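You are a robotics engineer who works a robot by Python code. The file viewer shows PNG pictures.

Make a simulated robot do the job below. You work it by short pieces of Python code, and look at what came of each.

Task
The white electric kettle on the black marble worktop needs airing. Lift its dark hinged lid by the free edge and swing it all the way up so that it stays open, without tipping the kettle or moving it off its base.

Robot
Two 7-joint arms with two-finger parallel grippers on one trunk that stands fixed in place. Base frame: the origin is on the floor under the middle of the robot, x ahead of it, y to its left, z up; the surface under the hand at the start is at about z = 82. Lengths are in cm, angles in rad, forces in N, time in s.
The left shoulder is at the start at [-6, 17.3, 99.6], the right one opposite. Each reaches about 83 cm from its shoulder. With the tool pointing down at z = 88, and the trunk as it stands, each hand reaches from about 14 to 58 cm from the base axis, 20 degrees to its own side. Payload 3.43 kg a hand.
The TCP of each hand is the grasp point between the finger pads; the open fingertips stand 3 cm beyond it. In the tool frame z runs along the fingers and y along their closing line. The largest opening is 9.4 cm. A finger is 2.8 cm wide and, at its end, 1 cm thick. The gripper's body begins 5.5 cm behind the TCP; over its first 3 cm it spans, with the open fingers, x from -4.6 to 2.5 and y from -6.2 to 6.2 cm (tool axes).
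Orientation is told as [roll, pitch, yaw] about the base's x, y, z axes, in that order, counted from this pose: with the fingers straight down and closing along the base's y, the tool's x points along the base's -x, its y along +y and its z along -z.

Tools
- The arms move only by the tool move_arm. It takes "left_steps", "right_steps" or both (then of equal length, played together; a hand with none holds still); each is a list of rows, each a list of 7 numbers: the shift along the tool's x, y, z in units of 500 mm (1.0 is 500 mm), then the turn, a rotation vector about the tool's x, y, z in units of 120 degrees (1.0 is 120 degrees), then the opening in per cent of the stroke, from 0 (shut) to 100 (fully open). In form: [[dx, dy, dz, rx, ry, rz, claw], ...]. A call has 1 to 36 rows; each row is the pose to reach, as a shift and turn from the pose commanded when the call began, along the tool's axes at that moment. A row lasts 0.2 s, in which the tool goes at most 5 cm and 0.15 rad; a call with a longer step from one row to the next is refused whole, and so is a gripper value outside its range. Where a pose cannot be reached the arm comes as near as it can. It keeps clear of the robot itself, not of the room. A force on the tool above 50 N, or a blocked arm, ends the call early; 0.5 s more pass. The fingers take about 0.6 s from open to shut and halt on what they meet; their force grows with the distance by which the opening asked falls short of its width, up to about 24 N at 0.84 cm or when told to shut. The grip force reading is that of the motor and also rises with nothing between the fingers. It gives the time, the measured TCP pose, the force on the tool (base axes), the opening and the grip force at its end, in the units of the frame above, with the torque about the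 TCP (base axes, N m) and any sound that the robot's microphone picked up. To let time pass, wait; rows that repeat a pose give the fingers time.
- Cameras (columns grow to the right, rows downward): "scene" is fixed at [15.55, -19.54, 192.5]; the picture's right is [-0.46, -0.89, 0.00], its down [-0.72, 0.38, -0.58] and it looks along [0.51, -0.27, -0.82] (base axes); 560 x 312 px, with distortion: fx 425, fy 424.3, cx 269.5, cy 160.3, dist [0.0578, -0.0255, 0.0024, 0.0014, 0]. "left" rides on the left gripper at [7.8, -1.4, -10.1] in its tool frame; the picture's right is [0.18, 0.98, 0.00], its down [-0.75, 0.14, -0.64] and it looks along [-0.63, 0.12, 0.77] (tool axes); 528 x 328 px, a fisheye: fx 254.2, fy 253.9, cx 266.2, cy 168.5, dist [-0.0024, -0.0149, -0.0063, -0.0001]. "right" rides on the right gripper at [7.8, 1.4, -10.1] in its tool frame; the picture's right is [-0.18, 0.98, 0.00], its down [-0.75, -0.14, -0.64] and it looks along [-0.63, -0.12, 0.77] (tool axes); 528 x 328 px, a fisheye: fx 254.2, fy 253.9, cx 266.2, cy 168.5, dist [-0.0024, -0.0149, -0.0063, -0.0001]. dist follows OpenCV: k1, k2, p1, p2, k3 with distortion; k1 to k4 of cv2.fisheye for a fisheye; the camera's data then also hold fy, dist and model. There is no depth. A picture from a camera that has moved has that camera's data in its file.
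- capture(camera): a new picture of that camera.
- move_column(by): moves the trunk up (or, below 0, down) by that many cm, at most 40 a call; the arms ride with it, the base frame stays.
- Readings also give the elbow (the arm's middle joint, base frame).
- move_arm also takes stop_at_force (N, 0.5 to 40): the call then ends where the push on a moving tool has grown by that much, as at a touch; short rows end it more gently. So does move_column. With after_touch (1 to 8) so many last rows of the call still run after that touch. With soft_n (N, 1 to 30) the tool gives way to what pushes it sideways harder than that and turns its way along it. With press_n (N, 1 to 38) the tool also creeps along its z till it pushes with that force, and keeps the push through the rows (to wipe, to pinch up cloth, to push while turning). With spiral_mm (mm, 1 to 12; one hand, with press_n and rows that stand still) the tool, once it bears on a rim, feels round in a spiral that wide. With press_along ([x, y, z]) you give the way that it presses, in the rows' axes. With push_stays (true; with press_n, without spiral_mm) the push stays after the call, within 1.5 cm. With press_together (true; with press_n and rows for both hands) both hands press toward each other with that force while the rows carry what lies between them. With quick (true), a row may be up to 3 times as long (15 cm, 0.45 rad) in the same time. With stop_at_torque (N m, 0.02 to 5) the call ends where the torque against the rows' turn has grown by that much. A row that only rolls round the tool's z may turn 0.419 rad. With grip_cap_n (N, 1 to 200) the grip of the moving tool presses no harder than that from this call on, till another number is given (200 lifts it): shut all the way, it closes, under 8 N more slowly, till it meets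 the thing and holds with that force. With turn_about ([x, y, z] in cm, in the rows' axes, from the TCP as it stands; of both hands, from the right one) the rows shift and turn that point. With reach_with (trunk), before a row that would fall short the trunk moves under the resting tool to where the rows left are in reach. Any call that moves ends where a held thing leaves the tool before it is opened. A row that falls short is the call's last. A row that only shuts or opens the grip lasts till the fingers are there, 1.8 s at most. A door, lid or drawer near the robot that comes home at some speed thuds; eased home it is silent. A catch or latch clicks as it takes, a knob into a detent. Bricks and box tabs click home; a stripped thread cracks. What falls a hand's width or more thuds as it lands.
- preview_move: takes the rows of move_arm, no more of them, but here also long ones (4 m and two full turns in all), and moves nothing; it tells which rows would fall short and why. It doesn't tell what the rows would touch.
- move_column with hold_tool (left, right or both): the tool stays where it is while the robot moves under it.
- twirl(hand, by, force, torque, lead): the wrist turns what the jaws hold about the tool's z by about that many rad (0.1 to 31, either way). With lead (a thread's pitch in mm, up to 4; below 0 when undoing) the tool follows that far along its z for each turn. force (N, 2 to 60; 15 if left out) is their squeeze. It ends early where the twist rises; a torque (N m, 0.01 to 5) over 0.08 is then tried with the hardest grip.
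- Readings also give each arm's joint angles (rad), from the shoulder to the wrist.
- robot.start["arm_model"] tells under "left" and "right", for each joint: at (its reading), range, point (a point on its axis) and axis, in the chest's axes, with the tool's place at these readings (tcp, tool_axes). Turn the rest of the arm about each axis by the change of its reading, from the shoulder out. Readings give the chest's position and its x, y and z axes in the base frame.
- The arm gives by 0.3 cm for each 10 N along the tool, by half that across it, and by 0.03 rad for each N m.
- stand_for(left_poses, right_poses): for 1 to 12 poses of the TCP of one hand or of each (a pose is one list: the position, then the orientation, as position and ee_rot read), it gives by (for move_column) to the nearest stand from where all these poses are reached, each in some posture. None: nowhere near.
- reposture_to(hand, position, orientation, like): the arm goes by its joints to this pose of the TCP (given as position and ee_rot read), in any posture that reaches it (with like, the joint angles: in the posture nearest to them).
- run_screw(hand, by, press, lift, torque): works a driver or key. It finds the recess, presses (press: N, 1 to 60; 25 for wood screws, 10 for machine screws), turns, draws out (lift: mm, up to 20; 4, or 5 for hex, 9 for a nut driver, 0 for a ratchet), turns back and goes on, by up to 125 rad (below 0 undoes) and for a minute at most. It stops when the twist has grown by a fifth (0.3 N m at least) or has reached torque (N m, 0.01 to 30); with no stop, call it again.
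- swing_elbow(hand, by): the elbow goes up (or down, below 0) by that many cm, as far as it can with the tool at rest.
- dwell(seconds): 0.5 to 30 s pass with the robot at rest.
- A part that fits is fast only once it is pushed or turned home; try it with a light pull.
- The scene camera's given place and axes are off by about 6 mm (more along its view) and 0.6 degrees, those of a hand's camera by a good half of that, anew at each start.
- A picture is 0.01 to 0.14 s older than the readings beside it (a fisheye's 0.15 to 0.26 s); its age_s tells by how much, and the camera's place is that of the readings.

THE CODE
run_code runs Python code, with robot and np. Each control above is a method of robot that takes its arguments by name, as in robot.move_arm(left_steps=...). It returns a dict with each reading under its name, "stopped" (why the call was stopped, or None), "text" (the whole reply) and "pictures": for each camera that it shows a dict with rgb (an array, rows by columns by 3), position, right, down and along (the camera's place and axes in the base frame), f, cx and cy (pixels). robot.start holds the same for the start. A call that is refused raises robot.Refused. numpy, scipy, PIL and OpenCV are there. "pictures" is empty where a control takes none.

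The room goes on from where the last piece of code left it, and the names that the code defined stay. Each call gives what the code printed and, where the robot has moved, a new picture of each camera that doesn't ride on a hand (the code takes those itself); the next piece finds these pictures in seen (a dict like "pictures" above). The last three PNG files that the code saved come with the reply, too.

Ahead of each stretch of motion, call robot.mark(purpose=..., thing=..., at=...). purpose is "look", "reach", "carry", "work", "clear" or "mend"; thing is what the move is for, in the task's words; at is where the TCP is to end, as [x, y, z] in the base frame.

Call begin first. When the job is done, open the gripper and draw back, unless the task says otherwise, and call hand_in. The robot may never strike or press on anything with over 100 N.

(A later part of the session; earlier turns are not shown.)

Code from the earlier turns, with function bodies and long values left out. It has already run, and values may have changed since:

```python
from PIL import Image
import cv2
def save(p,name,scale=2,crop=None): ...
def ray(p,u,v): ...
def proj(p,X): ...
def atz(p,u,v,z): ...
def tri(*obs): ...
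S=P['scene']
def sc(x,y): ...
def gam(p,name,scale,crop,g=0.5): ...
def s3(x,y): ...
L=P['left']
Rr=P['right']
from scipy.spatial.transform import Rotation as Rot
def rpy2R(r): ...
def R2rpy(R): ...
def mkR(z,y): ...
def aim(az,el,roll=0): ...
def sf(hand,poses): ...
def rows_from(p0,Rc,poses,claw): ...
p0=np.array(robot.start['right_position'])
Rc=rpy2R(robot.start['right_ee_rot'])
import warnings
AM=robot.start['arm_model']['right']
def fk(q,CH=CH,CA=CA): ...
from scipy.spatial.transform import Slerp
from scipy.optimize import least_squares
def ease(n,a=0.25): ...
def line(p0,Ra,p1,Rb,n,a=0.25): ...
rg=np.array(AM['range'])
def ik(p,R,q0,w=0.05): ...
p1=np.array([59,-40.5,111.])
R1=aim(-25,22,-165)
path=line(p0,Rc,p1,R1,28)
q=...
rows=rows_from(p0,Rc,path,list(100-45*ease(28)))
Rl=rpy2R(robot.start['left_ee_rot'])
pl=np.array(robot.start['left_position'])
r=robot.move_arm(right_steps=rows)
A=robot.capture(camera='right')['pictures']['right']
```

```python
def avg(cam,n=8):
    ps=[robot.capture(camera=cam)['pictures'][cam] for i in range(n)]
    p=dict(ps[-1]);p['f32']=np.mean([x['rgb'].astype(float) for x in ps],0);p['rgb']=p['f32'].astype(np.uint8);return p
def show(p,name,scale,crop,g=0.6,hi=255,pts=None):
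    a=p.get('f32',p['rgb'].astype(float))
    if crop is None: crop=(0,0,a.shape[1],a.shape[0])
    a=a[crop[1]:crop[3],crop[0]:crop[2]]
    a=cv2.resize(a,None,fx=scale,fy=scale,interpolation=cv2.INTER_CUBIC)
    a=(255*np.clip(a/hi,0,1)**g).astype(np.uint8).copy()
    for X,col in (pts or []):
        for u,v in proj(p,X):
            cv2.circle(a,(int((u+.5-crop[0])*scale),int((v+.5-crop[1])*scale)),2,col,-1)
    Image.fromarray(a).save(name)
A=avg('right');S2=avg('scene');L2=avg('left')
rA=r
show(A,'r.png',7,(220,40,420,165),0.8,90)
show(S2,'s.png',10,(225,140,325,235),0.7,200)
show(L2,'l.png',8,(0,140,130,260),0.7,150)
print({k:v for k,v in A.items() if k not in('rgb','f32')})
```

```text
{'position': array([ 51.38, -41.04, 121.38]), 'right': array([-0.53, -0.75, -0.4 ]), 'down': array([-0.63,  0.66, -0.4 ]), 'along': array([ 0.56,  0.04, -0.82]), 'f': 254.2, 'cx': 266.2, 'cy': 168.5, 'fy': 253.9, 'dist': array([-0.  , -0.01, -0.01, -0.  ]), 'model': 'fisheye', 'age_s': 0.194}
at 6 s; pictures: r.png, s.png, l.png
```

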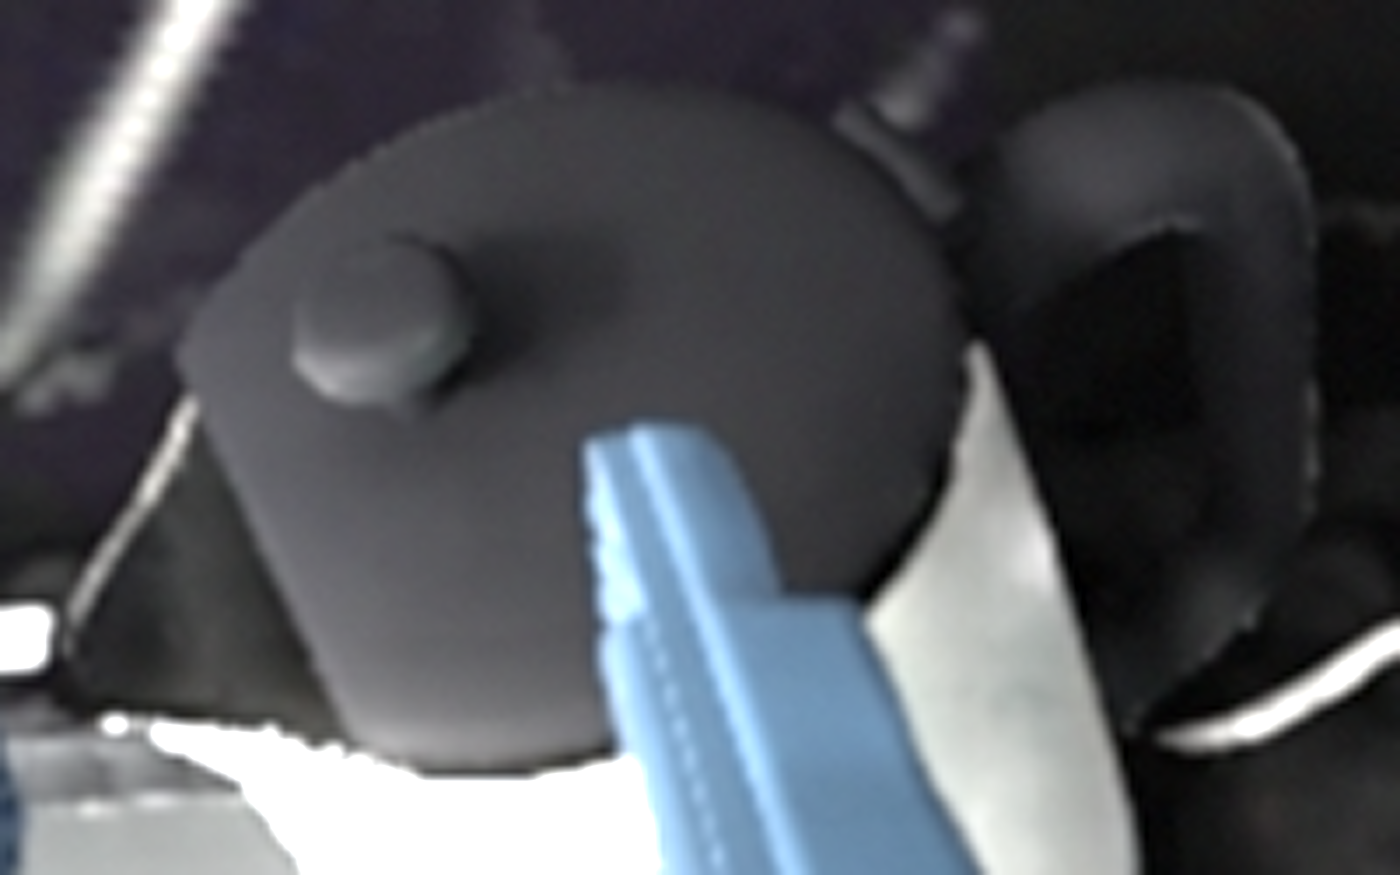

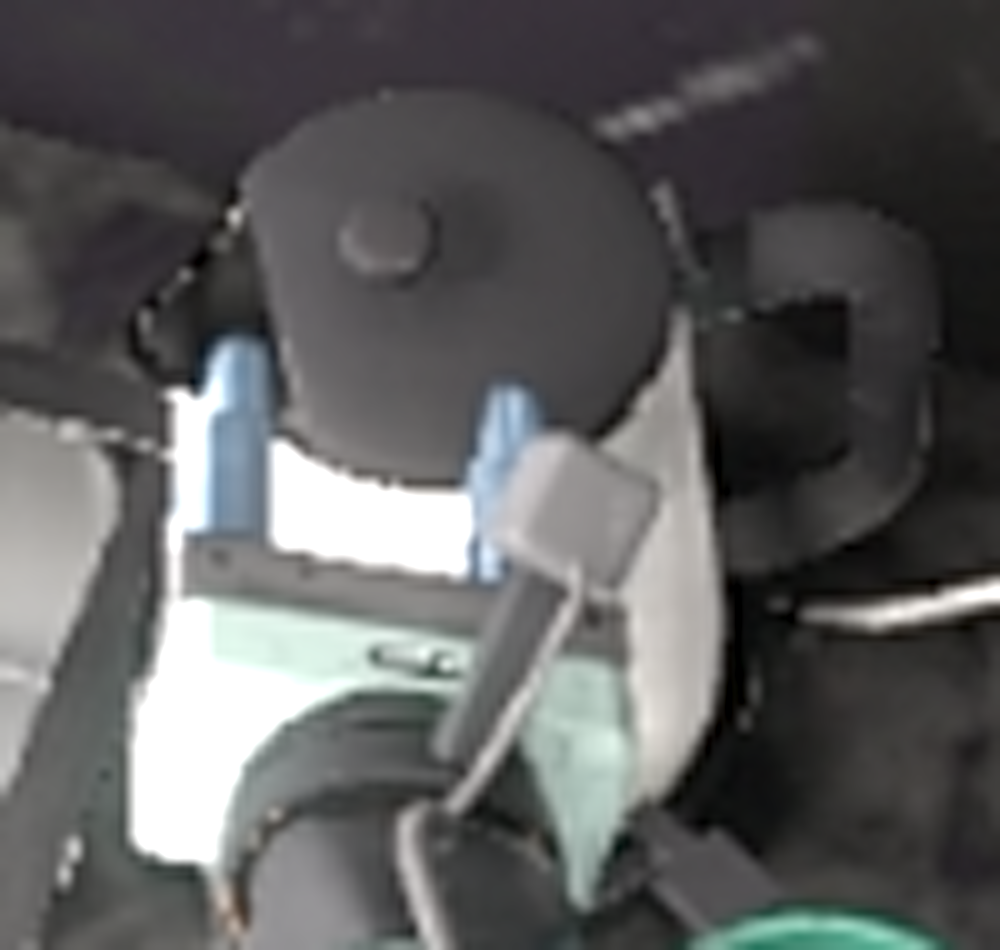

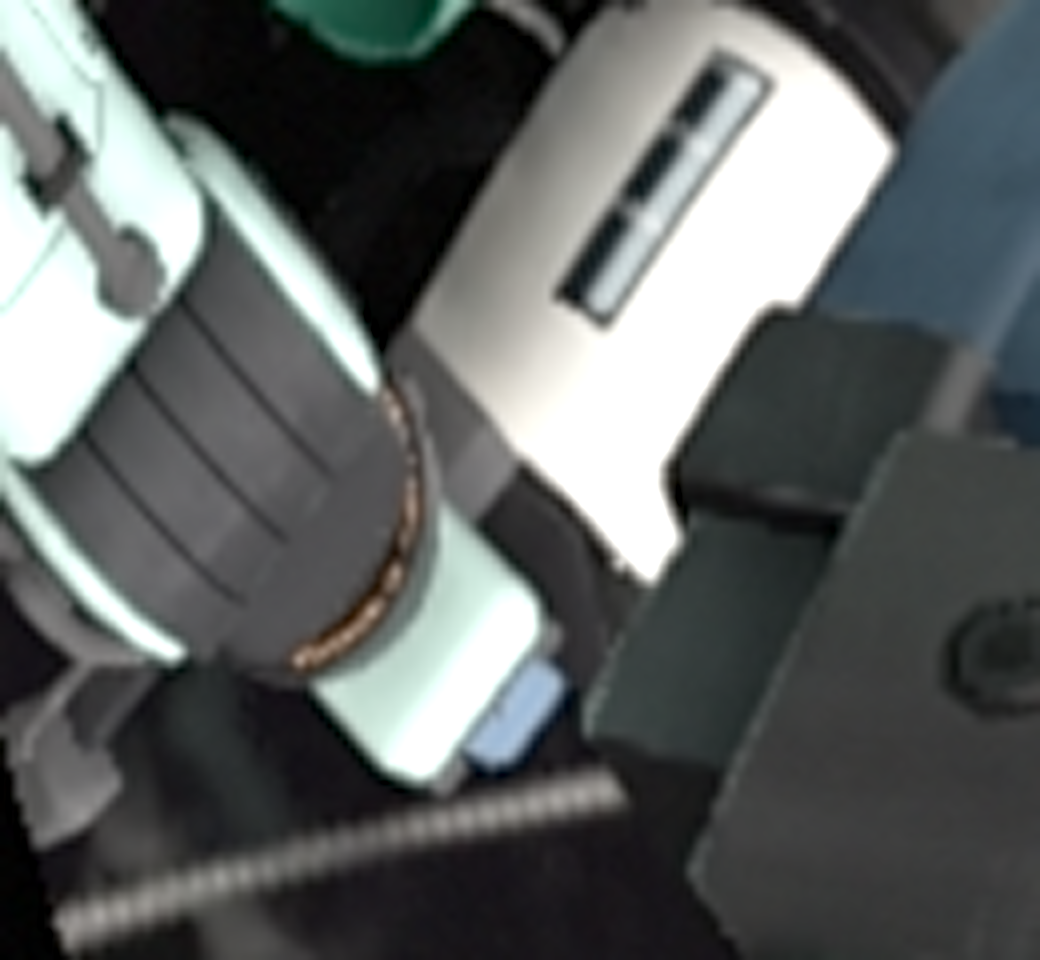

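```python
pA=np.array(rA['right_position']);RA=rpy2R(rA['right_ee_rot'])
def box(x,y,z,n=8):
    out=[]
    for a in x:
        for b in y: out+= [[a,b,t] for t in np.linspace(*z,2*n)]
    for a in x:
        for c in z: out+= [[a,t,c] for t in np.linspace(*y,n)]
    for b in y:
        for c in z: out+= [[t,b,c] for t in np.linspace(*x,n)]
    return np.array(out)
def fingers(p,R,g,zt=3):
    return p+np.vstack([box((-1.4,1.4),(g/2,g/2+1),(-5.5,zt)),box((-1.4,1.4),(-g/2,-g/2-1),(-5.5,zt))])@R.T
F=fingers(pA,RA,5.21)
show(A,'r.png',5,(130,70,400,250),0.7,200,[(F,(255,0,0))])
show(S2,'s.png',10,(225,140,325,235),0.7,200,[(F,(255,0,0)),(A['position'],(0,255,0))])
show(L2,'l.png',8,(0,140,130,260),0.7,150,[(F,(255,0,0)),(A['position'],(0,255,0))])
def a7(x,y): return (220+x/7-.5,40+y/7-.5)
def s10(x,y): return (225+x/10-.5,140+y/10-.5)
for n,a,s in [('far corner',(178,355),(243,187)),('near corner',(350,740),(290,440)),('spout',(55,665),(132,335)),('knob',(378,300),(385,235)),('hinge far',(843,112),(663,185)),('hinge near',(950,210),(700,278))]:
    print(n,tri((A,*a7(*a)),(S2,*s10(*s))))
    for z in (101,103,105): print('   ',atz(A,*a7(*a),z),atz(S2,*s10(*s),z))
```

```text
far corner (array([ 75.  , -44.39, 102.27]), [np.float64(0.2987355851242399), np.float64(0.2987355851242465)])
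    [ 76.36 -44.31 101.  ] [ 75.97 -45.05 101.  ]
    [ 73.9  -43.99 103.  ] [ 74.65 -44.49 103.  ]
    [ 71.45 -43.67 105.  ] [ 73.33 -43.93 105.  ]
near corner (array([ 67.62, -42.15, 101.23]), [np.float64(0.5988208484010942), np.float64(0.598820848401065)])
    [ 67.19 -41.79 101.  ] [ 68.31 -42.63 101.  ]
    [ 65.64 -41.72 103.  ] [ 67.16 -42.13 103.  ]
    [ 64.09 -41.65 105.  ] [ 66.01 -41.62 105.  ]
spout (array([ 71.68, -39.64, 102.37]), [np.float64(0.6197201612807365), np.float64(0.6197201612807262)])
    [ 72.45 -39.12 101.  ] [ 73.07 -40.44 101.  ]
    [ 70.38 -39.31 103.  ] [ 71.82 -39.99 103.  ]
    [ 68.31 -39.5  105.  ] [ 70.56 -39.53 105.  ]
knob (array([ 71.25, -46.74, 103.5 ]), [np.float64(0.15159796310870907), np.float64(0.15159796310869392)])
    [ 73.97 -47.35 101.  ] [ 72.84 -47.67 101.  ]
    [ 71.75 -46.74 103.  ] [ 71.59 -47.05 103.  ]
    [ 69.54 -46.12 105.  ] [ 70.34 -46.44 105.  ]
hinge far (array([ 70.78, -55.19, 100.79]), [np.float64(0.2781008550204757), np.float64(0.2781008550204849)])
    [ 70.36 -55.21 101.  ] [ 70.86 -54.92 101.  ]
    [ 68.5  -53.82 103.  ] [ 69.65 -54.15 103.  ]
    [ 66.63 -52.43 105.  ] [ 68.44 -53.37 105.  ]
hinge near (array([ 67.68, -54.51, 100.81]), [np.float64(0.2635089587736951), np.float64(0.263508958773709)])
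    [ 67.28 -54.5  101.  ] [ 67.81 -54.31 101.  ]
    [ 65.72 -53.18 103.  ] [ 66.67 -53.55 103.  ]
    [ 64.16 -51.86 105.  ] [ 65.53 -52.79 105.  ]
at 6 s; pictures: r.png, s.png, l.png
```

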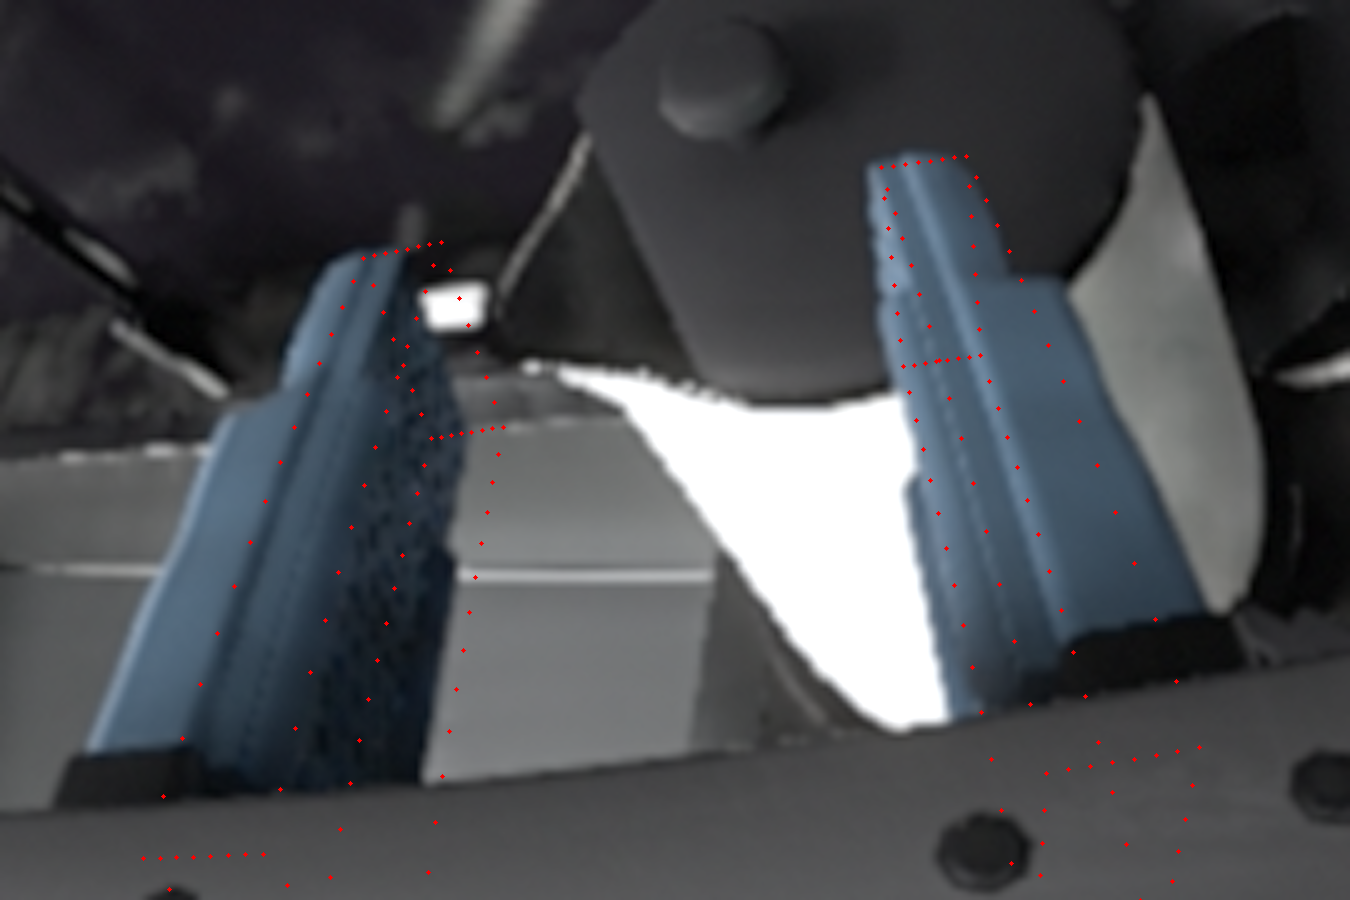

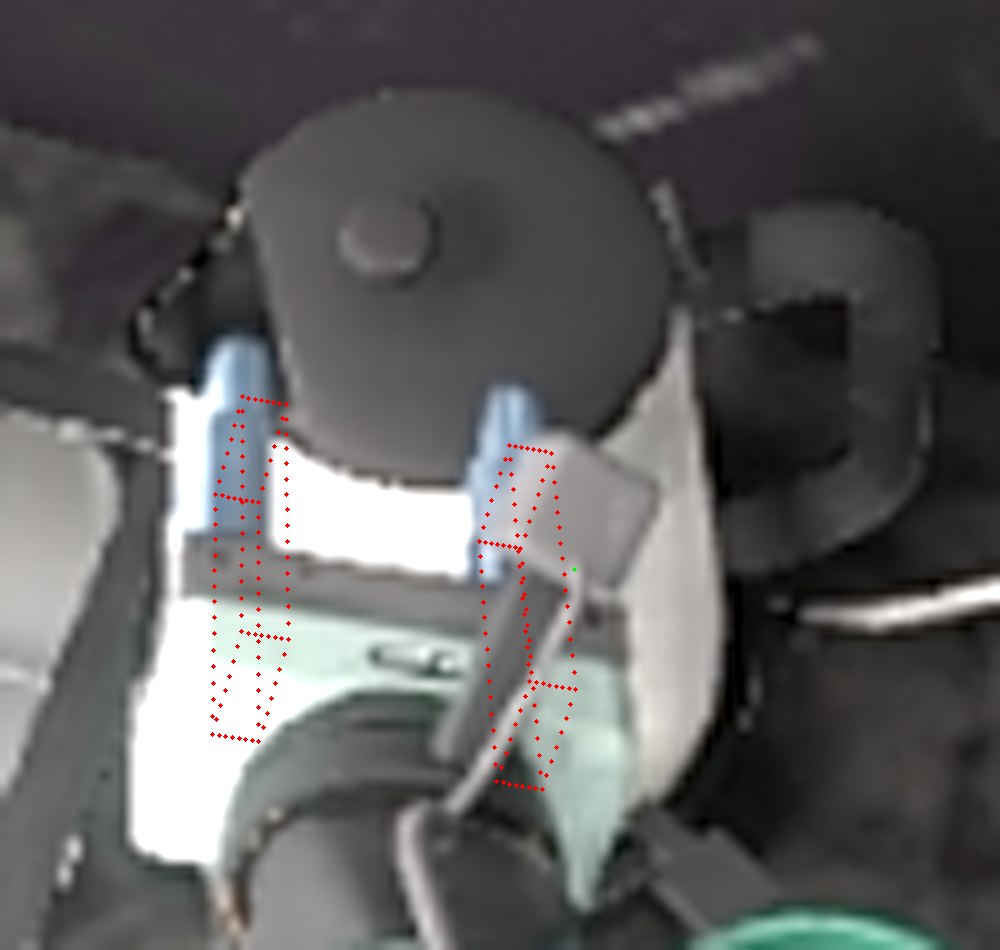

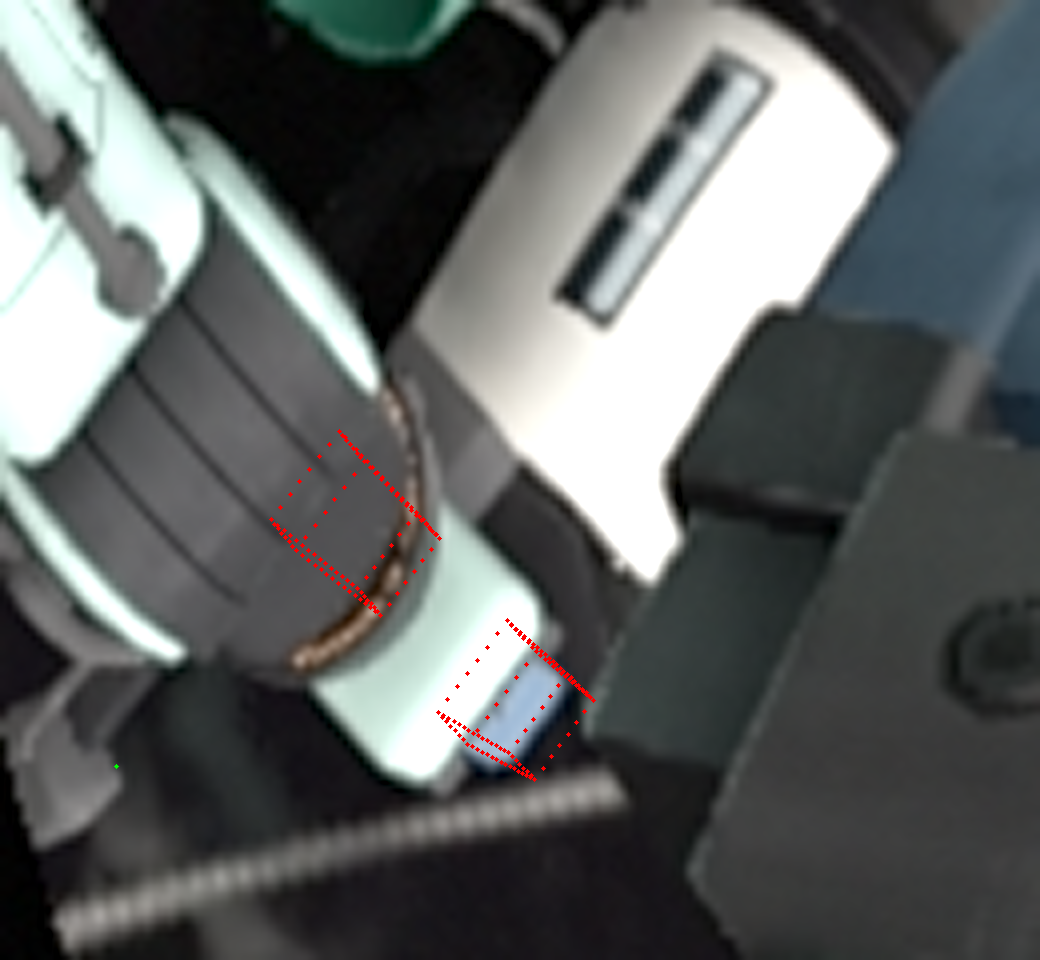

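```python
def corr(p,e):
    M=np.stack([p['right'],p['down'],p['along']],1)
    M2=M@Rot.from_rotvec(e[3:]).as_matrix();q=dict(p)
    q['position']=p['position']+M@e[:3];q['right'],q['down'],q['along']=M2.T;return q
def a5(x,y): return (130+x/5-.5,70+y/5-.5)
def l7(x,y): return (x/7-.5,110+y/7-.5)
def a3(x,y): return (x/3-.5,y/3-.5)
OBS={'far':[('r',A,a7(178,355),1.5),('s',S2,s10(243,187),.7)],
'near':[('r',A,a7(350,740),2),('s',S2,s10(290,440),1)],
'spout':[('r',A,a7(55,665),1.5),('s',S2,s10(132,335),.7)],
'knob':[('r',A,a7(378,300),1),('s',S2,s10(385,235),.5),('l',L,l7(432,770),1)],
'hf':[('r',A,a7(843,112),1),('s',S2,s10(663,185),.7)],
'hn':[('r',A,a7(950,210),1),('s',S2,s10(700,278),.7)],
'gt':[('s',S,sc(478,570),.7),('l',L,l7(512,482),1)],
'gb':[('s',S,sc(478,762),.7),('l',L,l7(652,265),1),('r',Rr,(238,202),1.5)],
'tap':[('s',S,s3(1105,892),1),('r',Rr,(148.7,120.7),1),('l',L,(39,46.5),1)],
'jug':[('s',S,s3(925,755),1),('l',L,(40,124),1.5),('r',Rr,(206,201),1.5)],
'drain':[('s',S,s3(358,692),1),('l',L,(233,192),1)],
}
def bundle(OBS,FIX):
    names=list(OBS)
    X0=np.array([tri(*[(p,*uv) for c,p,uv,s in OBS[n]])[0] for n in names])
    sig={'s':np.r_[.5,.5,.9,.008,.008,.008],'r':np.r_[.25,.25,.35,.005,.005,.005],'l':np.r_[.3,.3,.4,.008,.008,.008]}
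    def f(x):
        E={'s':x[:6],'r':x[6:12],'l':x[12:18]};X=x[20:].reshape(-1,3);res=[E[c]/sig[c] for c in E]+[x[18:20]/.15]
        for n,Xi in zip(names,X):
            for c,p,uv,s in OBS[n]: res.append((proj(corr(p,E[c]),Xi)[0]-uv)/s)
        for c,p,uv,s,pp,RR,loc in FIX:
            loc=np.array(loc,float);loc[1]+=np.sign(loc[1])*x[18];loc[2]+=x[19]
            res.append((proj(corr(p,E[c]),pp+RR@loc)[0]-uv)/s)
        return np.concatenate(res)
    r=least_squares(f,np.r_[np.zeros(20),X0.ravel()],x_scale='jac')
    sd=np.sqrt(np.diag(np.linalg.inv(r.jac.T@r.jac)))
    print('cost',r.cost,len(r.fun)-len(r.x));print(np.round(r.x[:18].reshape(3,6)*[1,1,1,57,57,57],2),r.x[18:20])
    X=dict(zip(names,r.x[20:].reshape(-1,3)))
    for i,n in enumerate(names): print(n,X[n],sd[20+3*i:23+3*i])
    return {'s':r.x[:6],'r':r.x[6:12],'l':r.x[12:18]},X
FIX=[('r',A,a5(868,163),1,pA,RA,(1.4,2.6,3)),('r',A,a5(405,247),1,pA,RA,(1.4,-2.6,3)),('r',A,a5(467,430),1.5,pA,RA,(-1.4,-2.6,3)),
('s',S2,s10(238,338),1,pA,RA,(1.4,-3.1,3)),('s',S2,s10(510,386),1,pA,RA,(1.4,3.1,3)),
('r',Rr,(100+552/7-.5,115+77/7-.5),1,p0,Rc,(1.4,-4.7,3)),('r',Rr,(100+662/7-.5,115+322/7-.5),1,p0,Rc,(-1.4,-4.7,3)),
('l',L,(90+667/7-.5,80+100/7-.5),1,pl,Rl,(1.4,-4.7,3)),('l',L,(90+667/7-.5,80+390/7-.5),1,pl,Rl,(-1.4,-4.7,3))]
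for c,p,uv,s,pp,RR,loc in FIX: print(c,uv,proj(p,pp+RR@np.array(loc)))
E,X=bundle(OBS,FIX[:5])
```

```text
r (303.1, 102.1) [[305.66 103.1 ]]
r (210.5, 118.9) [[217.83 117.96]]
r (222.9, 155.5) [[230.19 154.94]]
s (248.3, 173.3) [[250.96 179.59]]
s (275.5, 178.1) [[277.54 184.42]]
r (178.35714285714286, 125.5) [[186.11 122.97]]
r (194.07142857142856, 160.5) [[200.76 158.51]]
l (184.78571428571428, 93.78571428571429) [[192.39  99.64]]
l (184.78571428571428, 135.21428571428572) [[191.22 139.45]]
cost 9.308522780176675 29
[[ 0.05  0.49  0.15 -0.48  0.24  0.11]
 [ 0.31  0.01  0.    0.01 -0.09  0.2 ]
 [ 0.07  0.18  0.17 -0.37  0.38 -0.29]] [ 0.15 -0.  ]
far [ 72.17 -43.95 104.14] [0.6  0.19 0.6 ]
near [ 65.74 -41.94 102.57] [0.82 0.21 1.14]
spout [ 69.84 -39.6  103.33] [0.53 0.14 0.58]
knob [ 67.94 -45.87 106.15] [0.44 0.17 0.43]
hf [ 67.53 -53.45 103.68] [0.61 0.43 0.71]
hn [ 64.63 -52.68 103.95] [0.62 0.49 0.83]
gt [ 61.97 -44.35  97.89] [0.48 0.31 0.69]
gb [ 60.53 -43.63  87.55] [0.5  0.32 0.79]
tap [ 32.13 -55.18  89.55] [0.32 0.56 0.86]
jug [ 44.58 -44.68 101.81] [0.38 0.33 0.59]
drain [91.39 -4.97 65.19] [1.8  0.44 2.35]
at 6 s; pictures: none, as the robot has not moved
```

```python
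O=np.array([68.9,-43,103.3]);ang=np.radians(-16.5)
def kframe(ang): return np.array([[np.cos(ang),-np.sin(ang),0],[np.sin(ang),np.cos(ang),0],[0,0,1]])
K=kframe(ang)
def model(Rl=5.45,c=4.1,sp=3.5,kb=-3.0):
    h=np.sqrt(Rl**2-c*c)
    wall=[]
    for s in (-1,1):
        for t in np.linspace(0,1,30):
            for dz in (0,.5,1,1.5): wall.append([s*(h-.1)*(1-t),(sp-.2-dz*.6)*t,-dz])
    lid=[]
    for a in np.arange(-Rl,Rl,.2):
        for b in np.r_[0,-.3,np.arange(-.7,-10,-.5)]:
            r2=a*a+(b+c)**2
            if r2<=Rl**2:
                lid.append([a,b,.3+1.0*(1-r2/Rl**2)])
                if b>-1.5: lid.append([a,b,0])
    knob=[[1.05*np.cos(t),kb+1.05*np.sin(t),z] for t in np.linspace(0,6.28,24) for z in (2.2,2.9)]
    return np.array(wall),np.array(lid),np.array(knob)
wall,lid,knob=model()
def sdbox(Pt,lo,hi):
    d=np.maximum(np.array(lo)-Pt,Pt-np.array(hi));return np.linalg.norm(np.maximum(d,0),axis=1)+np.minimum(d.max(1),0)
def dists(Pw,p,R,g):
    Pt=(Pw-p)@R
    lo=np.minimum(sdbox(Pt,(-1.4,-g/2-1,-5.5),(1.4,-g/2,3)),sdbox(Pt,(-1.4,-g/2-1.5,-5.5),(1.4,-g/2,0)))
    up=np.minimum(sdbox(Pt,(-1.4,g/2,-5.5),(1.4,g/2+1,3)),sdbox(Pt,(-1.4,g/2,-5.5),(1.4,g/2+1.5,0)))
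    bd=sdbox(Pt,(-4.6,-6.2,-12),(2.5,6.2,-5.5))
    return lo.min(),up.min(),bd.min()
SH=fk(AM['at'])[2][1]
def best(az,el,roll,g):
    R=aim(az,el,roll);Pw=O+np.vstack([wall,lid,knob])@K.T
    from scipy.optimize import minimize
    def sc_(x):
        p=O+K@x-R@[-1.4,-g/2,3];W=p-20.5*R[:,2]
        return -min(*dists(Pw,p,R,g),-x[1]-0.1)+max(0,np.linalg.norm(W-SH)-61.6)
    rs=[minimize(sc_,x0,method='Nelder-Mead',options=dict(xatol=.02,fatol=.005)) for x0 in ([0.5,-.3,-.6],[1.5,-.4,-.8])]
    r=min(rs,key=lambda r:r.fun);p=O+K@r.x-R@[-1.4,-g/2,3]
    return -r.fun,r.x,p,R
qA=np.array(rA['right_joint angles'])
for az in (-25,-35,-45,-55):
  for el in (15,22,30):
    for roll in (-210,-225,-240):
        m,x,p,R=best(az,el,roll,6)
        if m>0.15:
            q=qA
            for pp,RR in line(pA,RA,p,R,5): q,e=ik(pp,RR,q)
            print(az,el,roll,round(m,2),x,p,round(np.linalg.norm(p-20.5*R[:,2]-SH),1),q,round(e,2))
```

```text
-25 30 -225 17.62 [-118.6   -17.72  -22.08] [-51.27 -26.89  85.42] 61.6 [ 0.13 -1.47 -2.41  0.73 -2.86 -2.01 -3.  ] 5.73
-25 30 -240 60.64 [ -60.49 -114.28  -18.31] [ -22.54 -135.25   89.35] 115.1 [ 1.79  1.2   0.11  0.23 -1.75 -0.43 -2.81] 42.29
-35 30 -210 62.38 [-60.4  -62.58 -17.8 ] [ -8.9  -86.69  89.35] 61.7 [ 1.78  1.03 -0.32  0.53 -1.51 -1.3  -2.22] 0.0
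-35 30 -225 49.29 [-68.75 -49.39  19.84] [-12.55 -71.16 127.33] 61.6 [ 2.09  0.46 -0.56  0.55 -1.33 -1.85 -1.99] 0.0
-35 30 -240 40.53 [-109.34  -40.63  -15.24] [-48.42 -50.6   92.42] 61.6 [-0.16 -1.4  -2.06  0.55 -2.86 -1.82 -2.97] 0.0
-45 22 -225 24.36 [-98.73 -24.46  28.92] [-34.65 -38.06 136.23] 61.6 [-0.42 -1.4   0.8   1.57 -1.24  2.01 -3.  ] 17.75
-45 22 -240 20.84 [-118.13  -20.94    1.57] [-51.61 -28.64 109.05] 61.6 [-0.81 -1.47  1.56  1.53 -0.51  2.01 -3.  ] 31.82
-45 30 -210 65.55 [ -61.43 -108.76  -17.81] [ -23.11 -130.3    89.34] 104.7 [ 1.74  1.21 -0.33  0.23 -1.34 -0.41 -2.13] 35.61
-45 30 -225 66.13 [-61.96 -83.67 -18.15] [ -15.81 -105.68   89.34] 79.0 [ 1.77  1.2  -0.4   0.23 -1.41 -0.74 -2.27] 12.91
-45 30 -240 41.77 [-99.37 -41.88  14.8 ] [-39.15 -54.46 122.45] 61.6 [ 0.04 -0.98 -1.59  0.55 -2.86 -1.8  -2.3 ] 0.0
-55 15 -225 69.01 [ -70.05 -146.48    8.29] [ -41.99 -162.48  115.37] 139.0 [ 1.85  1.05 -0.29  0.23 -0.99 -0.25 -2.49] 69.47
-55 15 -240 70.0 [-71.77 -70.14 -22.27] [-21.24 -88.36  84.99] 61.6 [-0.89 -1.43 -1.7   0.54 -2.86 -0.77 -2.73] 0.0
-55 22 -210 36.04 [-105.82  -36.15   17.42] [-45.39 -47.25 124.36] 61.6 [-0.37 -1.47  0.5   1.39 -1.6   2.01 -3.  ] 20.77
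-55 22 -225 50.96 [-98.8  -51.06  10.15] [-42.19 -63.22 117.46] 61.6 [-0.12 -1.07 -1.64  0.55 -2.86 -1.49 -2.05] 0.0
-55 22 -240 70.73 [-62.76 -82.38 -15.56] [ -15.8  -103.06   91.92] 73.2 [ 1.77  1.19 -0.49  0.23 -1.21 -0.71 -2.51] 8.64
-55 30 -210 67.91 [-68.38 -68.01 -11.28] [-18.24 -88.86  95.87] 61.6 [ 1.89  0.95 -0.37  0.55 -1.49 -1.14 -2.  ] 0.0
-55 30 -225 50.32 [-87.2  -50.42  19.18] [-30.56 -66.37 126.68] 61.6 [-0.13 -0.78 -1.64  0.55 -2.86 -1.48 -1.79] 0.0
-55 30 -240 48.33 [-25.52 -48.43 -44.19] [ 29.89 -81.58  63.47] 61.6 [ 1.32  1.51  1.14  0.55 -2.86  0.15 -2.55] 0.0
at 6 s; pictures: none, as the robot has not moved
```

```python
def best(az,el,roll,g,SH=SH,lim=61.6):
    R=aim(az,el,roll);Pw=O+np.vstack([wall,lid[lid[:,1]>-2],knob])@K.T
    bs=(-9,None,None,R)
    for a in np.arange(-1,2.6,.5):
      for b in (-.2,-.35,-.5):
        for z in (-.3,-.5,-.7,-.9):
            x=np.array([a,b,z]);p=O+K@x-R@[-1.4,-g/2,3];W=p-20.5*R[:,2]
            if np.linalg.norm(W-SH)>lim: continue
            m=min(*dists(Pw,p,R,g),-b-.1)
            if m>bs[0]: bs=(m,x,p,R)
    return bs
for dz in (0,6):
 print('trunk',dz)
 for az in (-25,-35,-45,-52):
  for el in (10,16,22,28):
    for roll in (-210,-225,-240):
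        m,x,p,R=best(az,el,roll,5.6,SH+[0,0,dz])
        if m>0.0:
            q=qA
            for pp,RR in line(pA,RA,p,R,5): q,e=ik(pp-[0,0,dz],RR,q)
            print(az,el,roll,round(m,2),x,p,round(np.linalg.norm(p-20.5*R[:,2]-SH-[0,0,dz]),1),q,round(e,2))
```

```text
trunk 0
-35 22 -210 0.04 [ 1.  -0.2 -0.5] [ 67.34 -43.85 106.35] 61.5 [ 0.23  0.86  0.34  0.57 -1.5   0.63 -2.66] 0.0
-35 22 -225 0.03 [ 0.5 -0.2 -0.3] [ 67.39 -43.19 106.88] 61.5 [ 0.21  0.85  0.35  0.57 -1.5   0.65 -2.93] 0.0
trunk 6
-25 28 -210 0.06 [ 0.5 -0.2 -0.9] [ 67.3  -44.3  106.12] 60.9 [ 0.39  0.88  0.53  0.68 -1.39  0.51 -2.91] 0.0
-25 28 -225 0.02 [ 0.5 -0.2 -0.7] [ 67.77 -43.7  106.63] 61.2 [ 0.4   0.86  0.57  0.75 -1.57  0.52 -3.  ] 0.86
-35 22 -210 0.04 [ 1.  -0.2 -0.5] [ 67.34 -43.85 106.35] 60.4 [ 0.25  0.86  0.26  0.74 -1.69  0.55 -2.36] 0.0
-35 22 -225 0.03 [ 0.5 -0.2 -0.3] [ 67.39 -43.19 106.88] 60.3 [ 0.23  0.86  0.24  0.75 -1.67  0.56 -2.62] 0.0
-35 28 -210 0.1 [ 0.5 -0.2 -0.7] [ 67.17 -43.93 106.32] 61.4 [ 0.27  0.91  0.4   0.6  -1.48  0.65 -2.68] 0.0
-35 28 -225 0.04 [ 0.  -0.2 -0.5] [ 67.25 -43.28 106.83] 61.3 [ 0.26  0.91  0.4   0.6  -1.48  0.66 -2.94] 0.0
at 6 s; pictures: none, as the robot has not moved
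```

```python
def graspR(K,phi,pit):
    phi,pit=np.radians([phi,pit])
    y=np.array([0,-np.cos(phi),np.sin(phi)]);x0=np.array([0,np.sin(phi),np.cos(phi)])
    z=np.cos(pit)*np.array([1,0,0])-np.sin(pit)*x0
    return K@mkR(z,y)
Hh=(X['hf']+X['hn'])/2
def swing(th,pg,Rg,H,ax,piv,cpt):
    Rr_=Rot.from_rotvec(ax*np.radians(th)).as_matrix()
    Rp=Rg@Rot.from_euler('y',piv,degrees=True).as_matrix()
    pp=pg+Rg@cpt-Rp@cpt
    return H+Rr_@(pp-H),Rr_@Rp
for phi in (25,32):
 for pit in (18,24,28):
  for cx,cz in ((-1.0,2.4),(-0.8,2.2)):
    Rg=graspR(K,phi,pit)
    kl=(knob@K.T)@Rg;i=kl[:,1].argmax();w=kl[i,1]
    pg=O-Rg@[cx,-w/2,cz]
    q=qA
    for pp,RR in line(pA,RA,pg,Rg,5): q,e=ik(pp,RR,q)
    print(phi,pit,cx,'w',round(w,2),'knob contact',kl[i]+[cx,-w/2,cz],'wall',np.array(dists(O+wall@K.T,pg,Rg,w)),np.array(dists(O+wall@K.T,pg,Rg,w+.8))[0].round(2),'lid',np.array(dists(O+lid@K.T,pg,Rg,w)),pg,round(np.linalg.norm(pg-20.5*Rg[:,2]-SH),1),q)
Rg=graspR(K,30,24);pg=O-Rg@[-1,-2.45,2.4]
for th in range(0,121,20):
    p,R=swing(th,pg,Rg,Hh,K[:,0],th/100*18,np.array([-1,0,2.4]));q,e=ik(p,R,q)
    print(th,p,R[:,2],round(np.linalg.norm(p-20.5*R[:,2]-SH),1),p-20.5*R[:,2],q,round(e,2))
```

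```text
25 18 -1.0 w 4.89 knob contact [-0.15  2.45  2.05] wall [-0.07  4.94  4.58] -0.23 lid [0.   0.29 3.17] [ 66.58 -43.88 105.87] 58.8 [ 0.28  0.7   0.18  0.91 -1.78  0.3  -2.19]
25 18 -0.8 w 4.89 knob contact [0.05 2.45 1.85] wall [-0.22  4.92  4.38] -0.35 lid [0.   0.1  2.97] [ 66.67 -44.02 105.64] 58.9 [ 0.29  0.71  0.18  0.9  -1.77  0.29 -2.2 ]
25 24 -1.0 w 4.89 knob contact [-0.19  2.45  1.96] wall [0.1  5.   4.71] -0.09 lid [-0.    0.23  3.46] [ 66.78 -43.85 106.05] 60.2 [ 0.32  0.76  0.37  0.77 -1.48  0.47 -2.63]
25 24 -0.8 w 4.89 knob contact [0.01 2.45 1.76] wall [-0.08  4.96  4.51] -0.2 lid [-0.    0.09  3.26] [ 66.85 -43.99 105.81] 60.2 [ 0.32  0.77  0.37  0.76 -1.48  0.47 -2.63]
25 28 -1.0 w 4.89 knob contact [-0.22  2.45  1.9 ] wall [0.2  5.05 4.82] -0.05 lid [0.   0.21 3.67] [ 66.93 -43.84 106.16] 61.2 [ 0.3   0.82  0.45  0.62 -1.38  0.6  -2.83]
25 28 -0.8 w 4.89 knob contact [-0.02  2.45  1.7 ] wall [0.04 5.   4.62] -0.15 lid [-0.    0.09  3.47] [ 66.98 -43.98 105.91] 61.2 [ 0.3   0.83  0.45  0.62 -1.38  0.59 -2.83]
32 18 -1.0 w 4.97 knob contact [-0.72  2.48  2.23] wall [-0.13  5.02  4.58] -0.34 lid [-0.    0.89  3.27] [ 66.66 -43.6  106.05] 58.8 [ 0.25  0.7   0.15  0.92 -1.86  0.34 -2.21]
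32 18 -0.8 w 4.97 knob contact [-0.52  2.48  2.03] wall [-0.28  4.99  4.38] -0.43 lid [-0.    0.66  3.07] [ 66.75 -43.76 105.84] 58.9 [ 0.25  0.71  0.15  0.91 -1.86  0.33 -2.21]
32 24 -1.0 w 4.97 knob contact [-0.74  2.48  2.2 ] wall [-0.02  5.07  4.71] -0.23 lid [0.   0.85 3.58] [ 66.87 -43.55 106.22] 60.1 [ 0.27  0.76  0.3   0.78 -1.57  0.49 -2.61]
32 24 -0.8 w 4.97 knob contact [-0.54  2.48  2.  ] wall [-0.13  5.04  4.51] -0.32 lid [-0.    0.62  3.38] [ 66.93 -43.72 106.  ] 60.1 [ 0.27  0.77  0.3   0.77 -1.57  0.48 -2.62]
32 28 -1.0 w 4.97 knob contact [-0.76  2.48  2.19] wall [0.07 5.12 4.82] -0.15 lid [-0.    0.82  3.81] [ 67.02 -43.53 106.32] 61.1 [ 0.26  0.82  0.38  0.64 -1.46  0.61 -2.81]
32 28 -0.8 w 4.97 knob contact [-0.56  2.48  1.99] wall [-0.06  5.08  4.62] -0.24 lid [0.   0.59 3.61] [ 67.06 -43.69 106.09] 61.1 [ 0.26  0.82  0.38  0.63 -1.46  0.6  -2.81]
0 [ 66.85 -43.62 106.16] [ 0.82 -0.45 -0.35] 60.1 [ 50.08 -34.3  113.38] [ 0.29  0.76  0.34  0.77 -1.55  0.49 -2.62] 0.0
20 [ 66.35 -44.91 109.08] [ 0.88 -0.32 -0.34] 60.4 [ 48.28 -38.27 116.12] [ 0.43  0.74  0.56  0.74 -1.3   0.41 -2.69] 0.0
40 [ 65.61 -47.04 111.34] [ 0.93 -0.22 -0.28] 60.7 [ 46.5  -42.46 117.18] [ 0.58  0.76  0.81  0.69 -1.08  0.36 -2.75] 0.0
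60 [ 64.7  -49.75 112.71] [ 0.97 -0.17 -0.2 ] 61.0 [ 44.9  -46.32 116.76] [ 0.7   0.81  1.02  0.66 -0.91  0.32 -2.74] 0.0
80 [ 63.73 -52.7  113.04] [ 0.98 -0.16 -0.11] 61.1 [ 43.61 -49.47 115.24] [ 0.78  0.86  1.17  0.64 -0.77  0.26 -2.65] 0.0
100 [ 62.8  -55.56 112.33] [ 0.98 -0.19 -0.04] 61.0 [ 42.68 -51.7  113.06] [ 0.85  0.91  1.24  0.65 -0.64  0.18 -2.5 ] 0.0
120 [ 62.   -57.99 110.68] [ 0.97 -0.24 -0.  ] 60.8 [ 42.12 -53.   110.68] [ 0.89  0.93  1.22  0.68 -0.49  0.09 -2.29] 0.0
at 6 s; pictures: none, as the robot has not moved
```

```python
Rg=graspR(K,25,25);pg=O-Rg@[-1,-2.45,2.2]
p2=pg-1.2*Rg[:,2]+np.array([0,0,2.2]);R2=Rg
cp,cR=p1.copy(),R1.copy()
def go(path,claw,**kw):
    global cp,cR
    rows=rows_from(cp,cR,path,claw)
    r=robot.move_arm(right_steps=rows,**kw)
    cp,cR=path[-1][0].copy(),path[-1][1].copy()
    pm,Rm=np.array(r['right_position']),rpy2R(r['right_ee_rot'])
    print('\n'.join(l for l in r['text'].split('\n') if not l.startswith(('left','chest a','trunk'))))
    print('stopped',r['stopped'],'err',pm-cp,np.degrees(Rot.from_matrix(Rm@cR.T).as_rotvec()))
    return r
path=line(cp,cR,p2,R2,9,0.35)
print(p2,[np.round(min(dists(O+np.vstack([wall,lid,knob])@K.T,p,R,6)),1) for p,R in path])
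robot.mark(purpose='reach',thing="free edge of the kettle's lid",at=[float(v) for v in p2])
rB=go(path,list(55+10*ease(9)))
pB=np.array(rB['right_position']);RB=rpy2R(rB['right_ee_rot'])
B=avg('right');S3=avg('scene');L3=avg('left')
show(B,'r.png',6,(160,40,420,240),0.7,140)
show(S3,'s.png',10,(225,140,325,235),0.7,200)
show(L3,'l.png',8,(0,140,130,260),0.7,150)
```

```text
[ 66.   -43.42 108.66] [np.float64(5.2), np.float64(4.8), np.float64(4.3), np.float64(3.9), np.float64(3.4), np.float64(2.5), np.float64(1.8), np.float64(1.3), np.float64(1.1)]
time: 8.5
right_position: [66.11, -43.55, 108.65]
right_ee_rot: [0.832, 0.966, -2.699]
right_contact_force: [0.5, 0.1, -1.0]
right_moment: [0.01, 0.01, 0.02]
right_finger_gap: 6.1
right_gripper_force: 0.1
right_joint angles: [0.3, 0.726, 0.387, 0.745, -1.398, 0.531, -2.723]
right_elbow: [19.77, -30.46, 114.59]
right joints allow a turn about the tool's z of: [6.283, -0.175]
chest position: [-8.89, -0.01, 100.04]
stopped None err [ 0.11 -0.13 -0.01] [ 0.13 -0.08 -0.21]
at 8 s; pictures: scene, r.png, s.png, l.png
```

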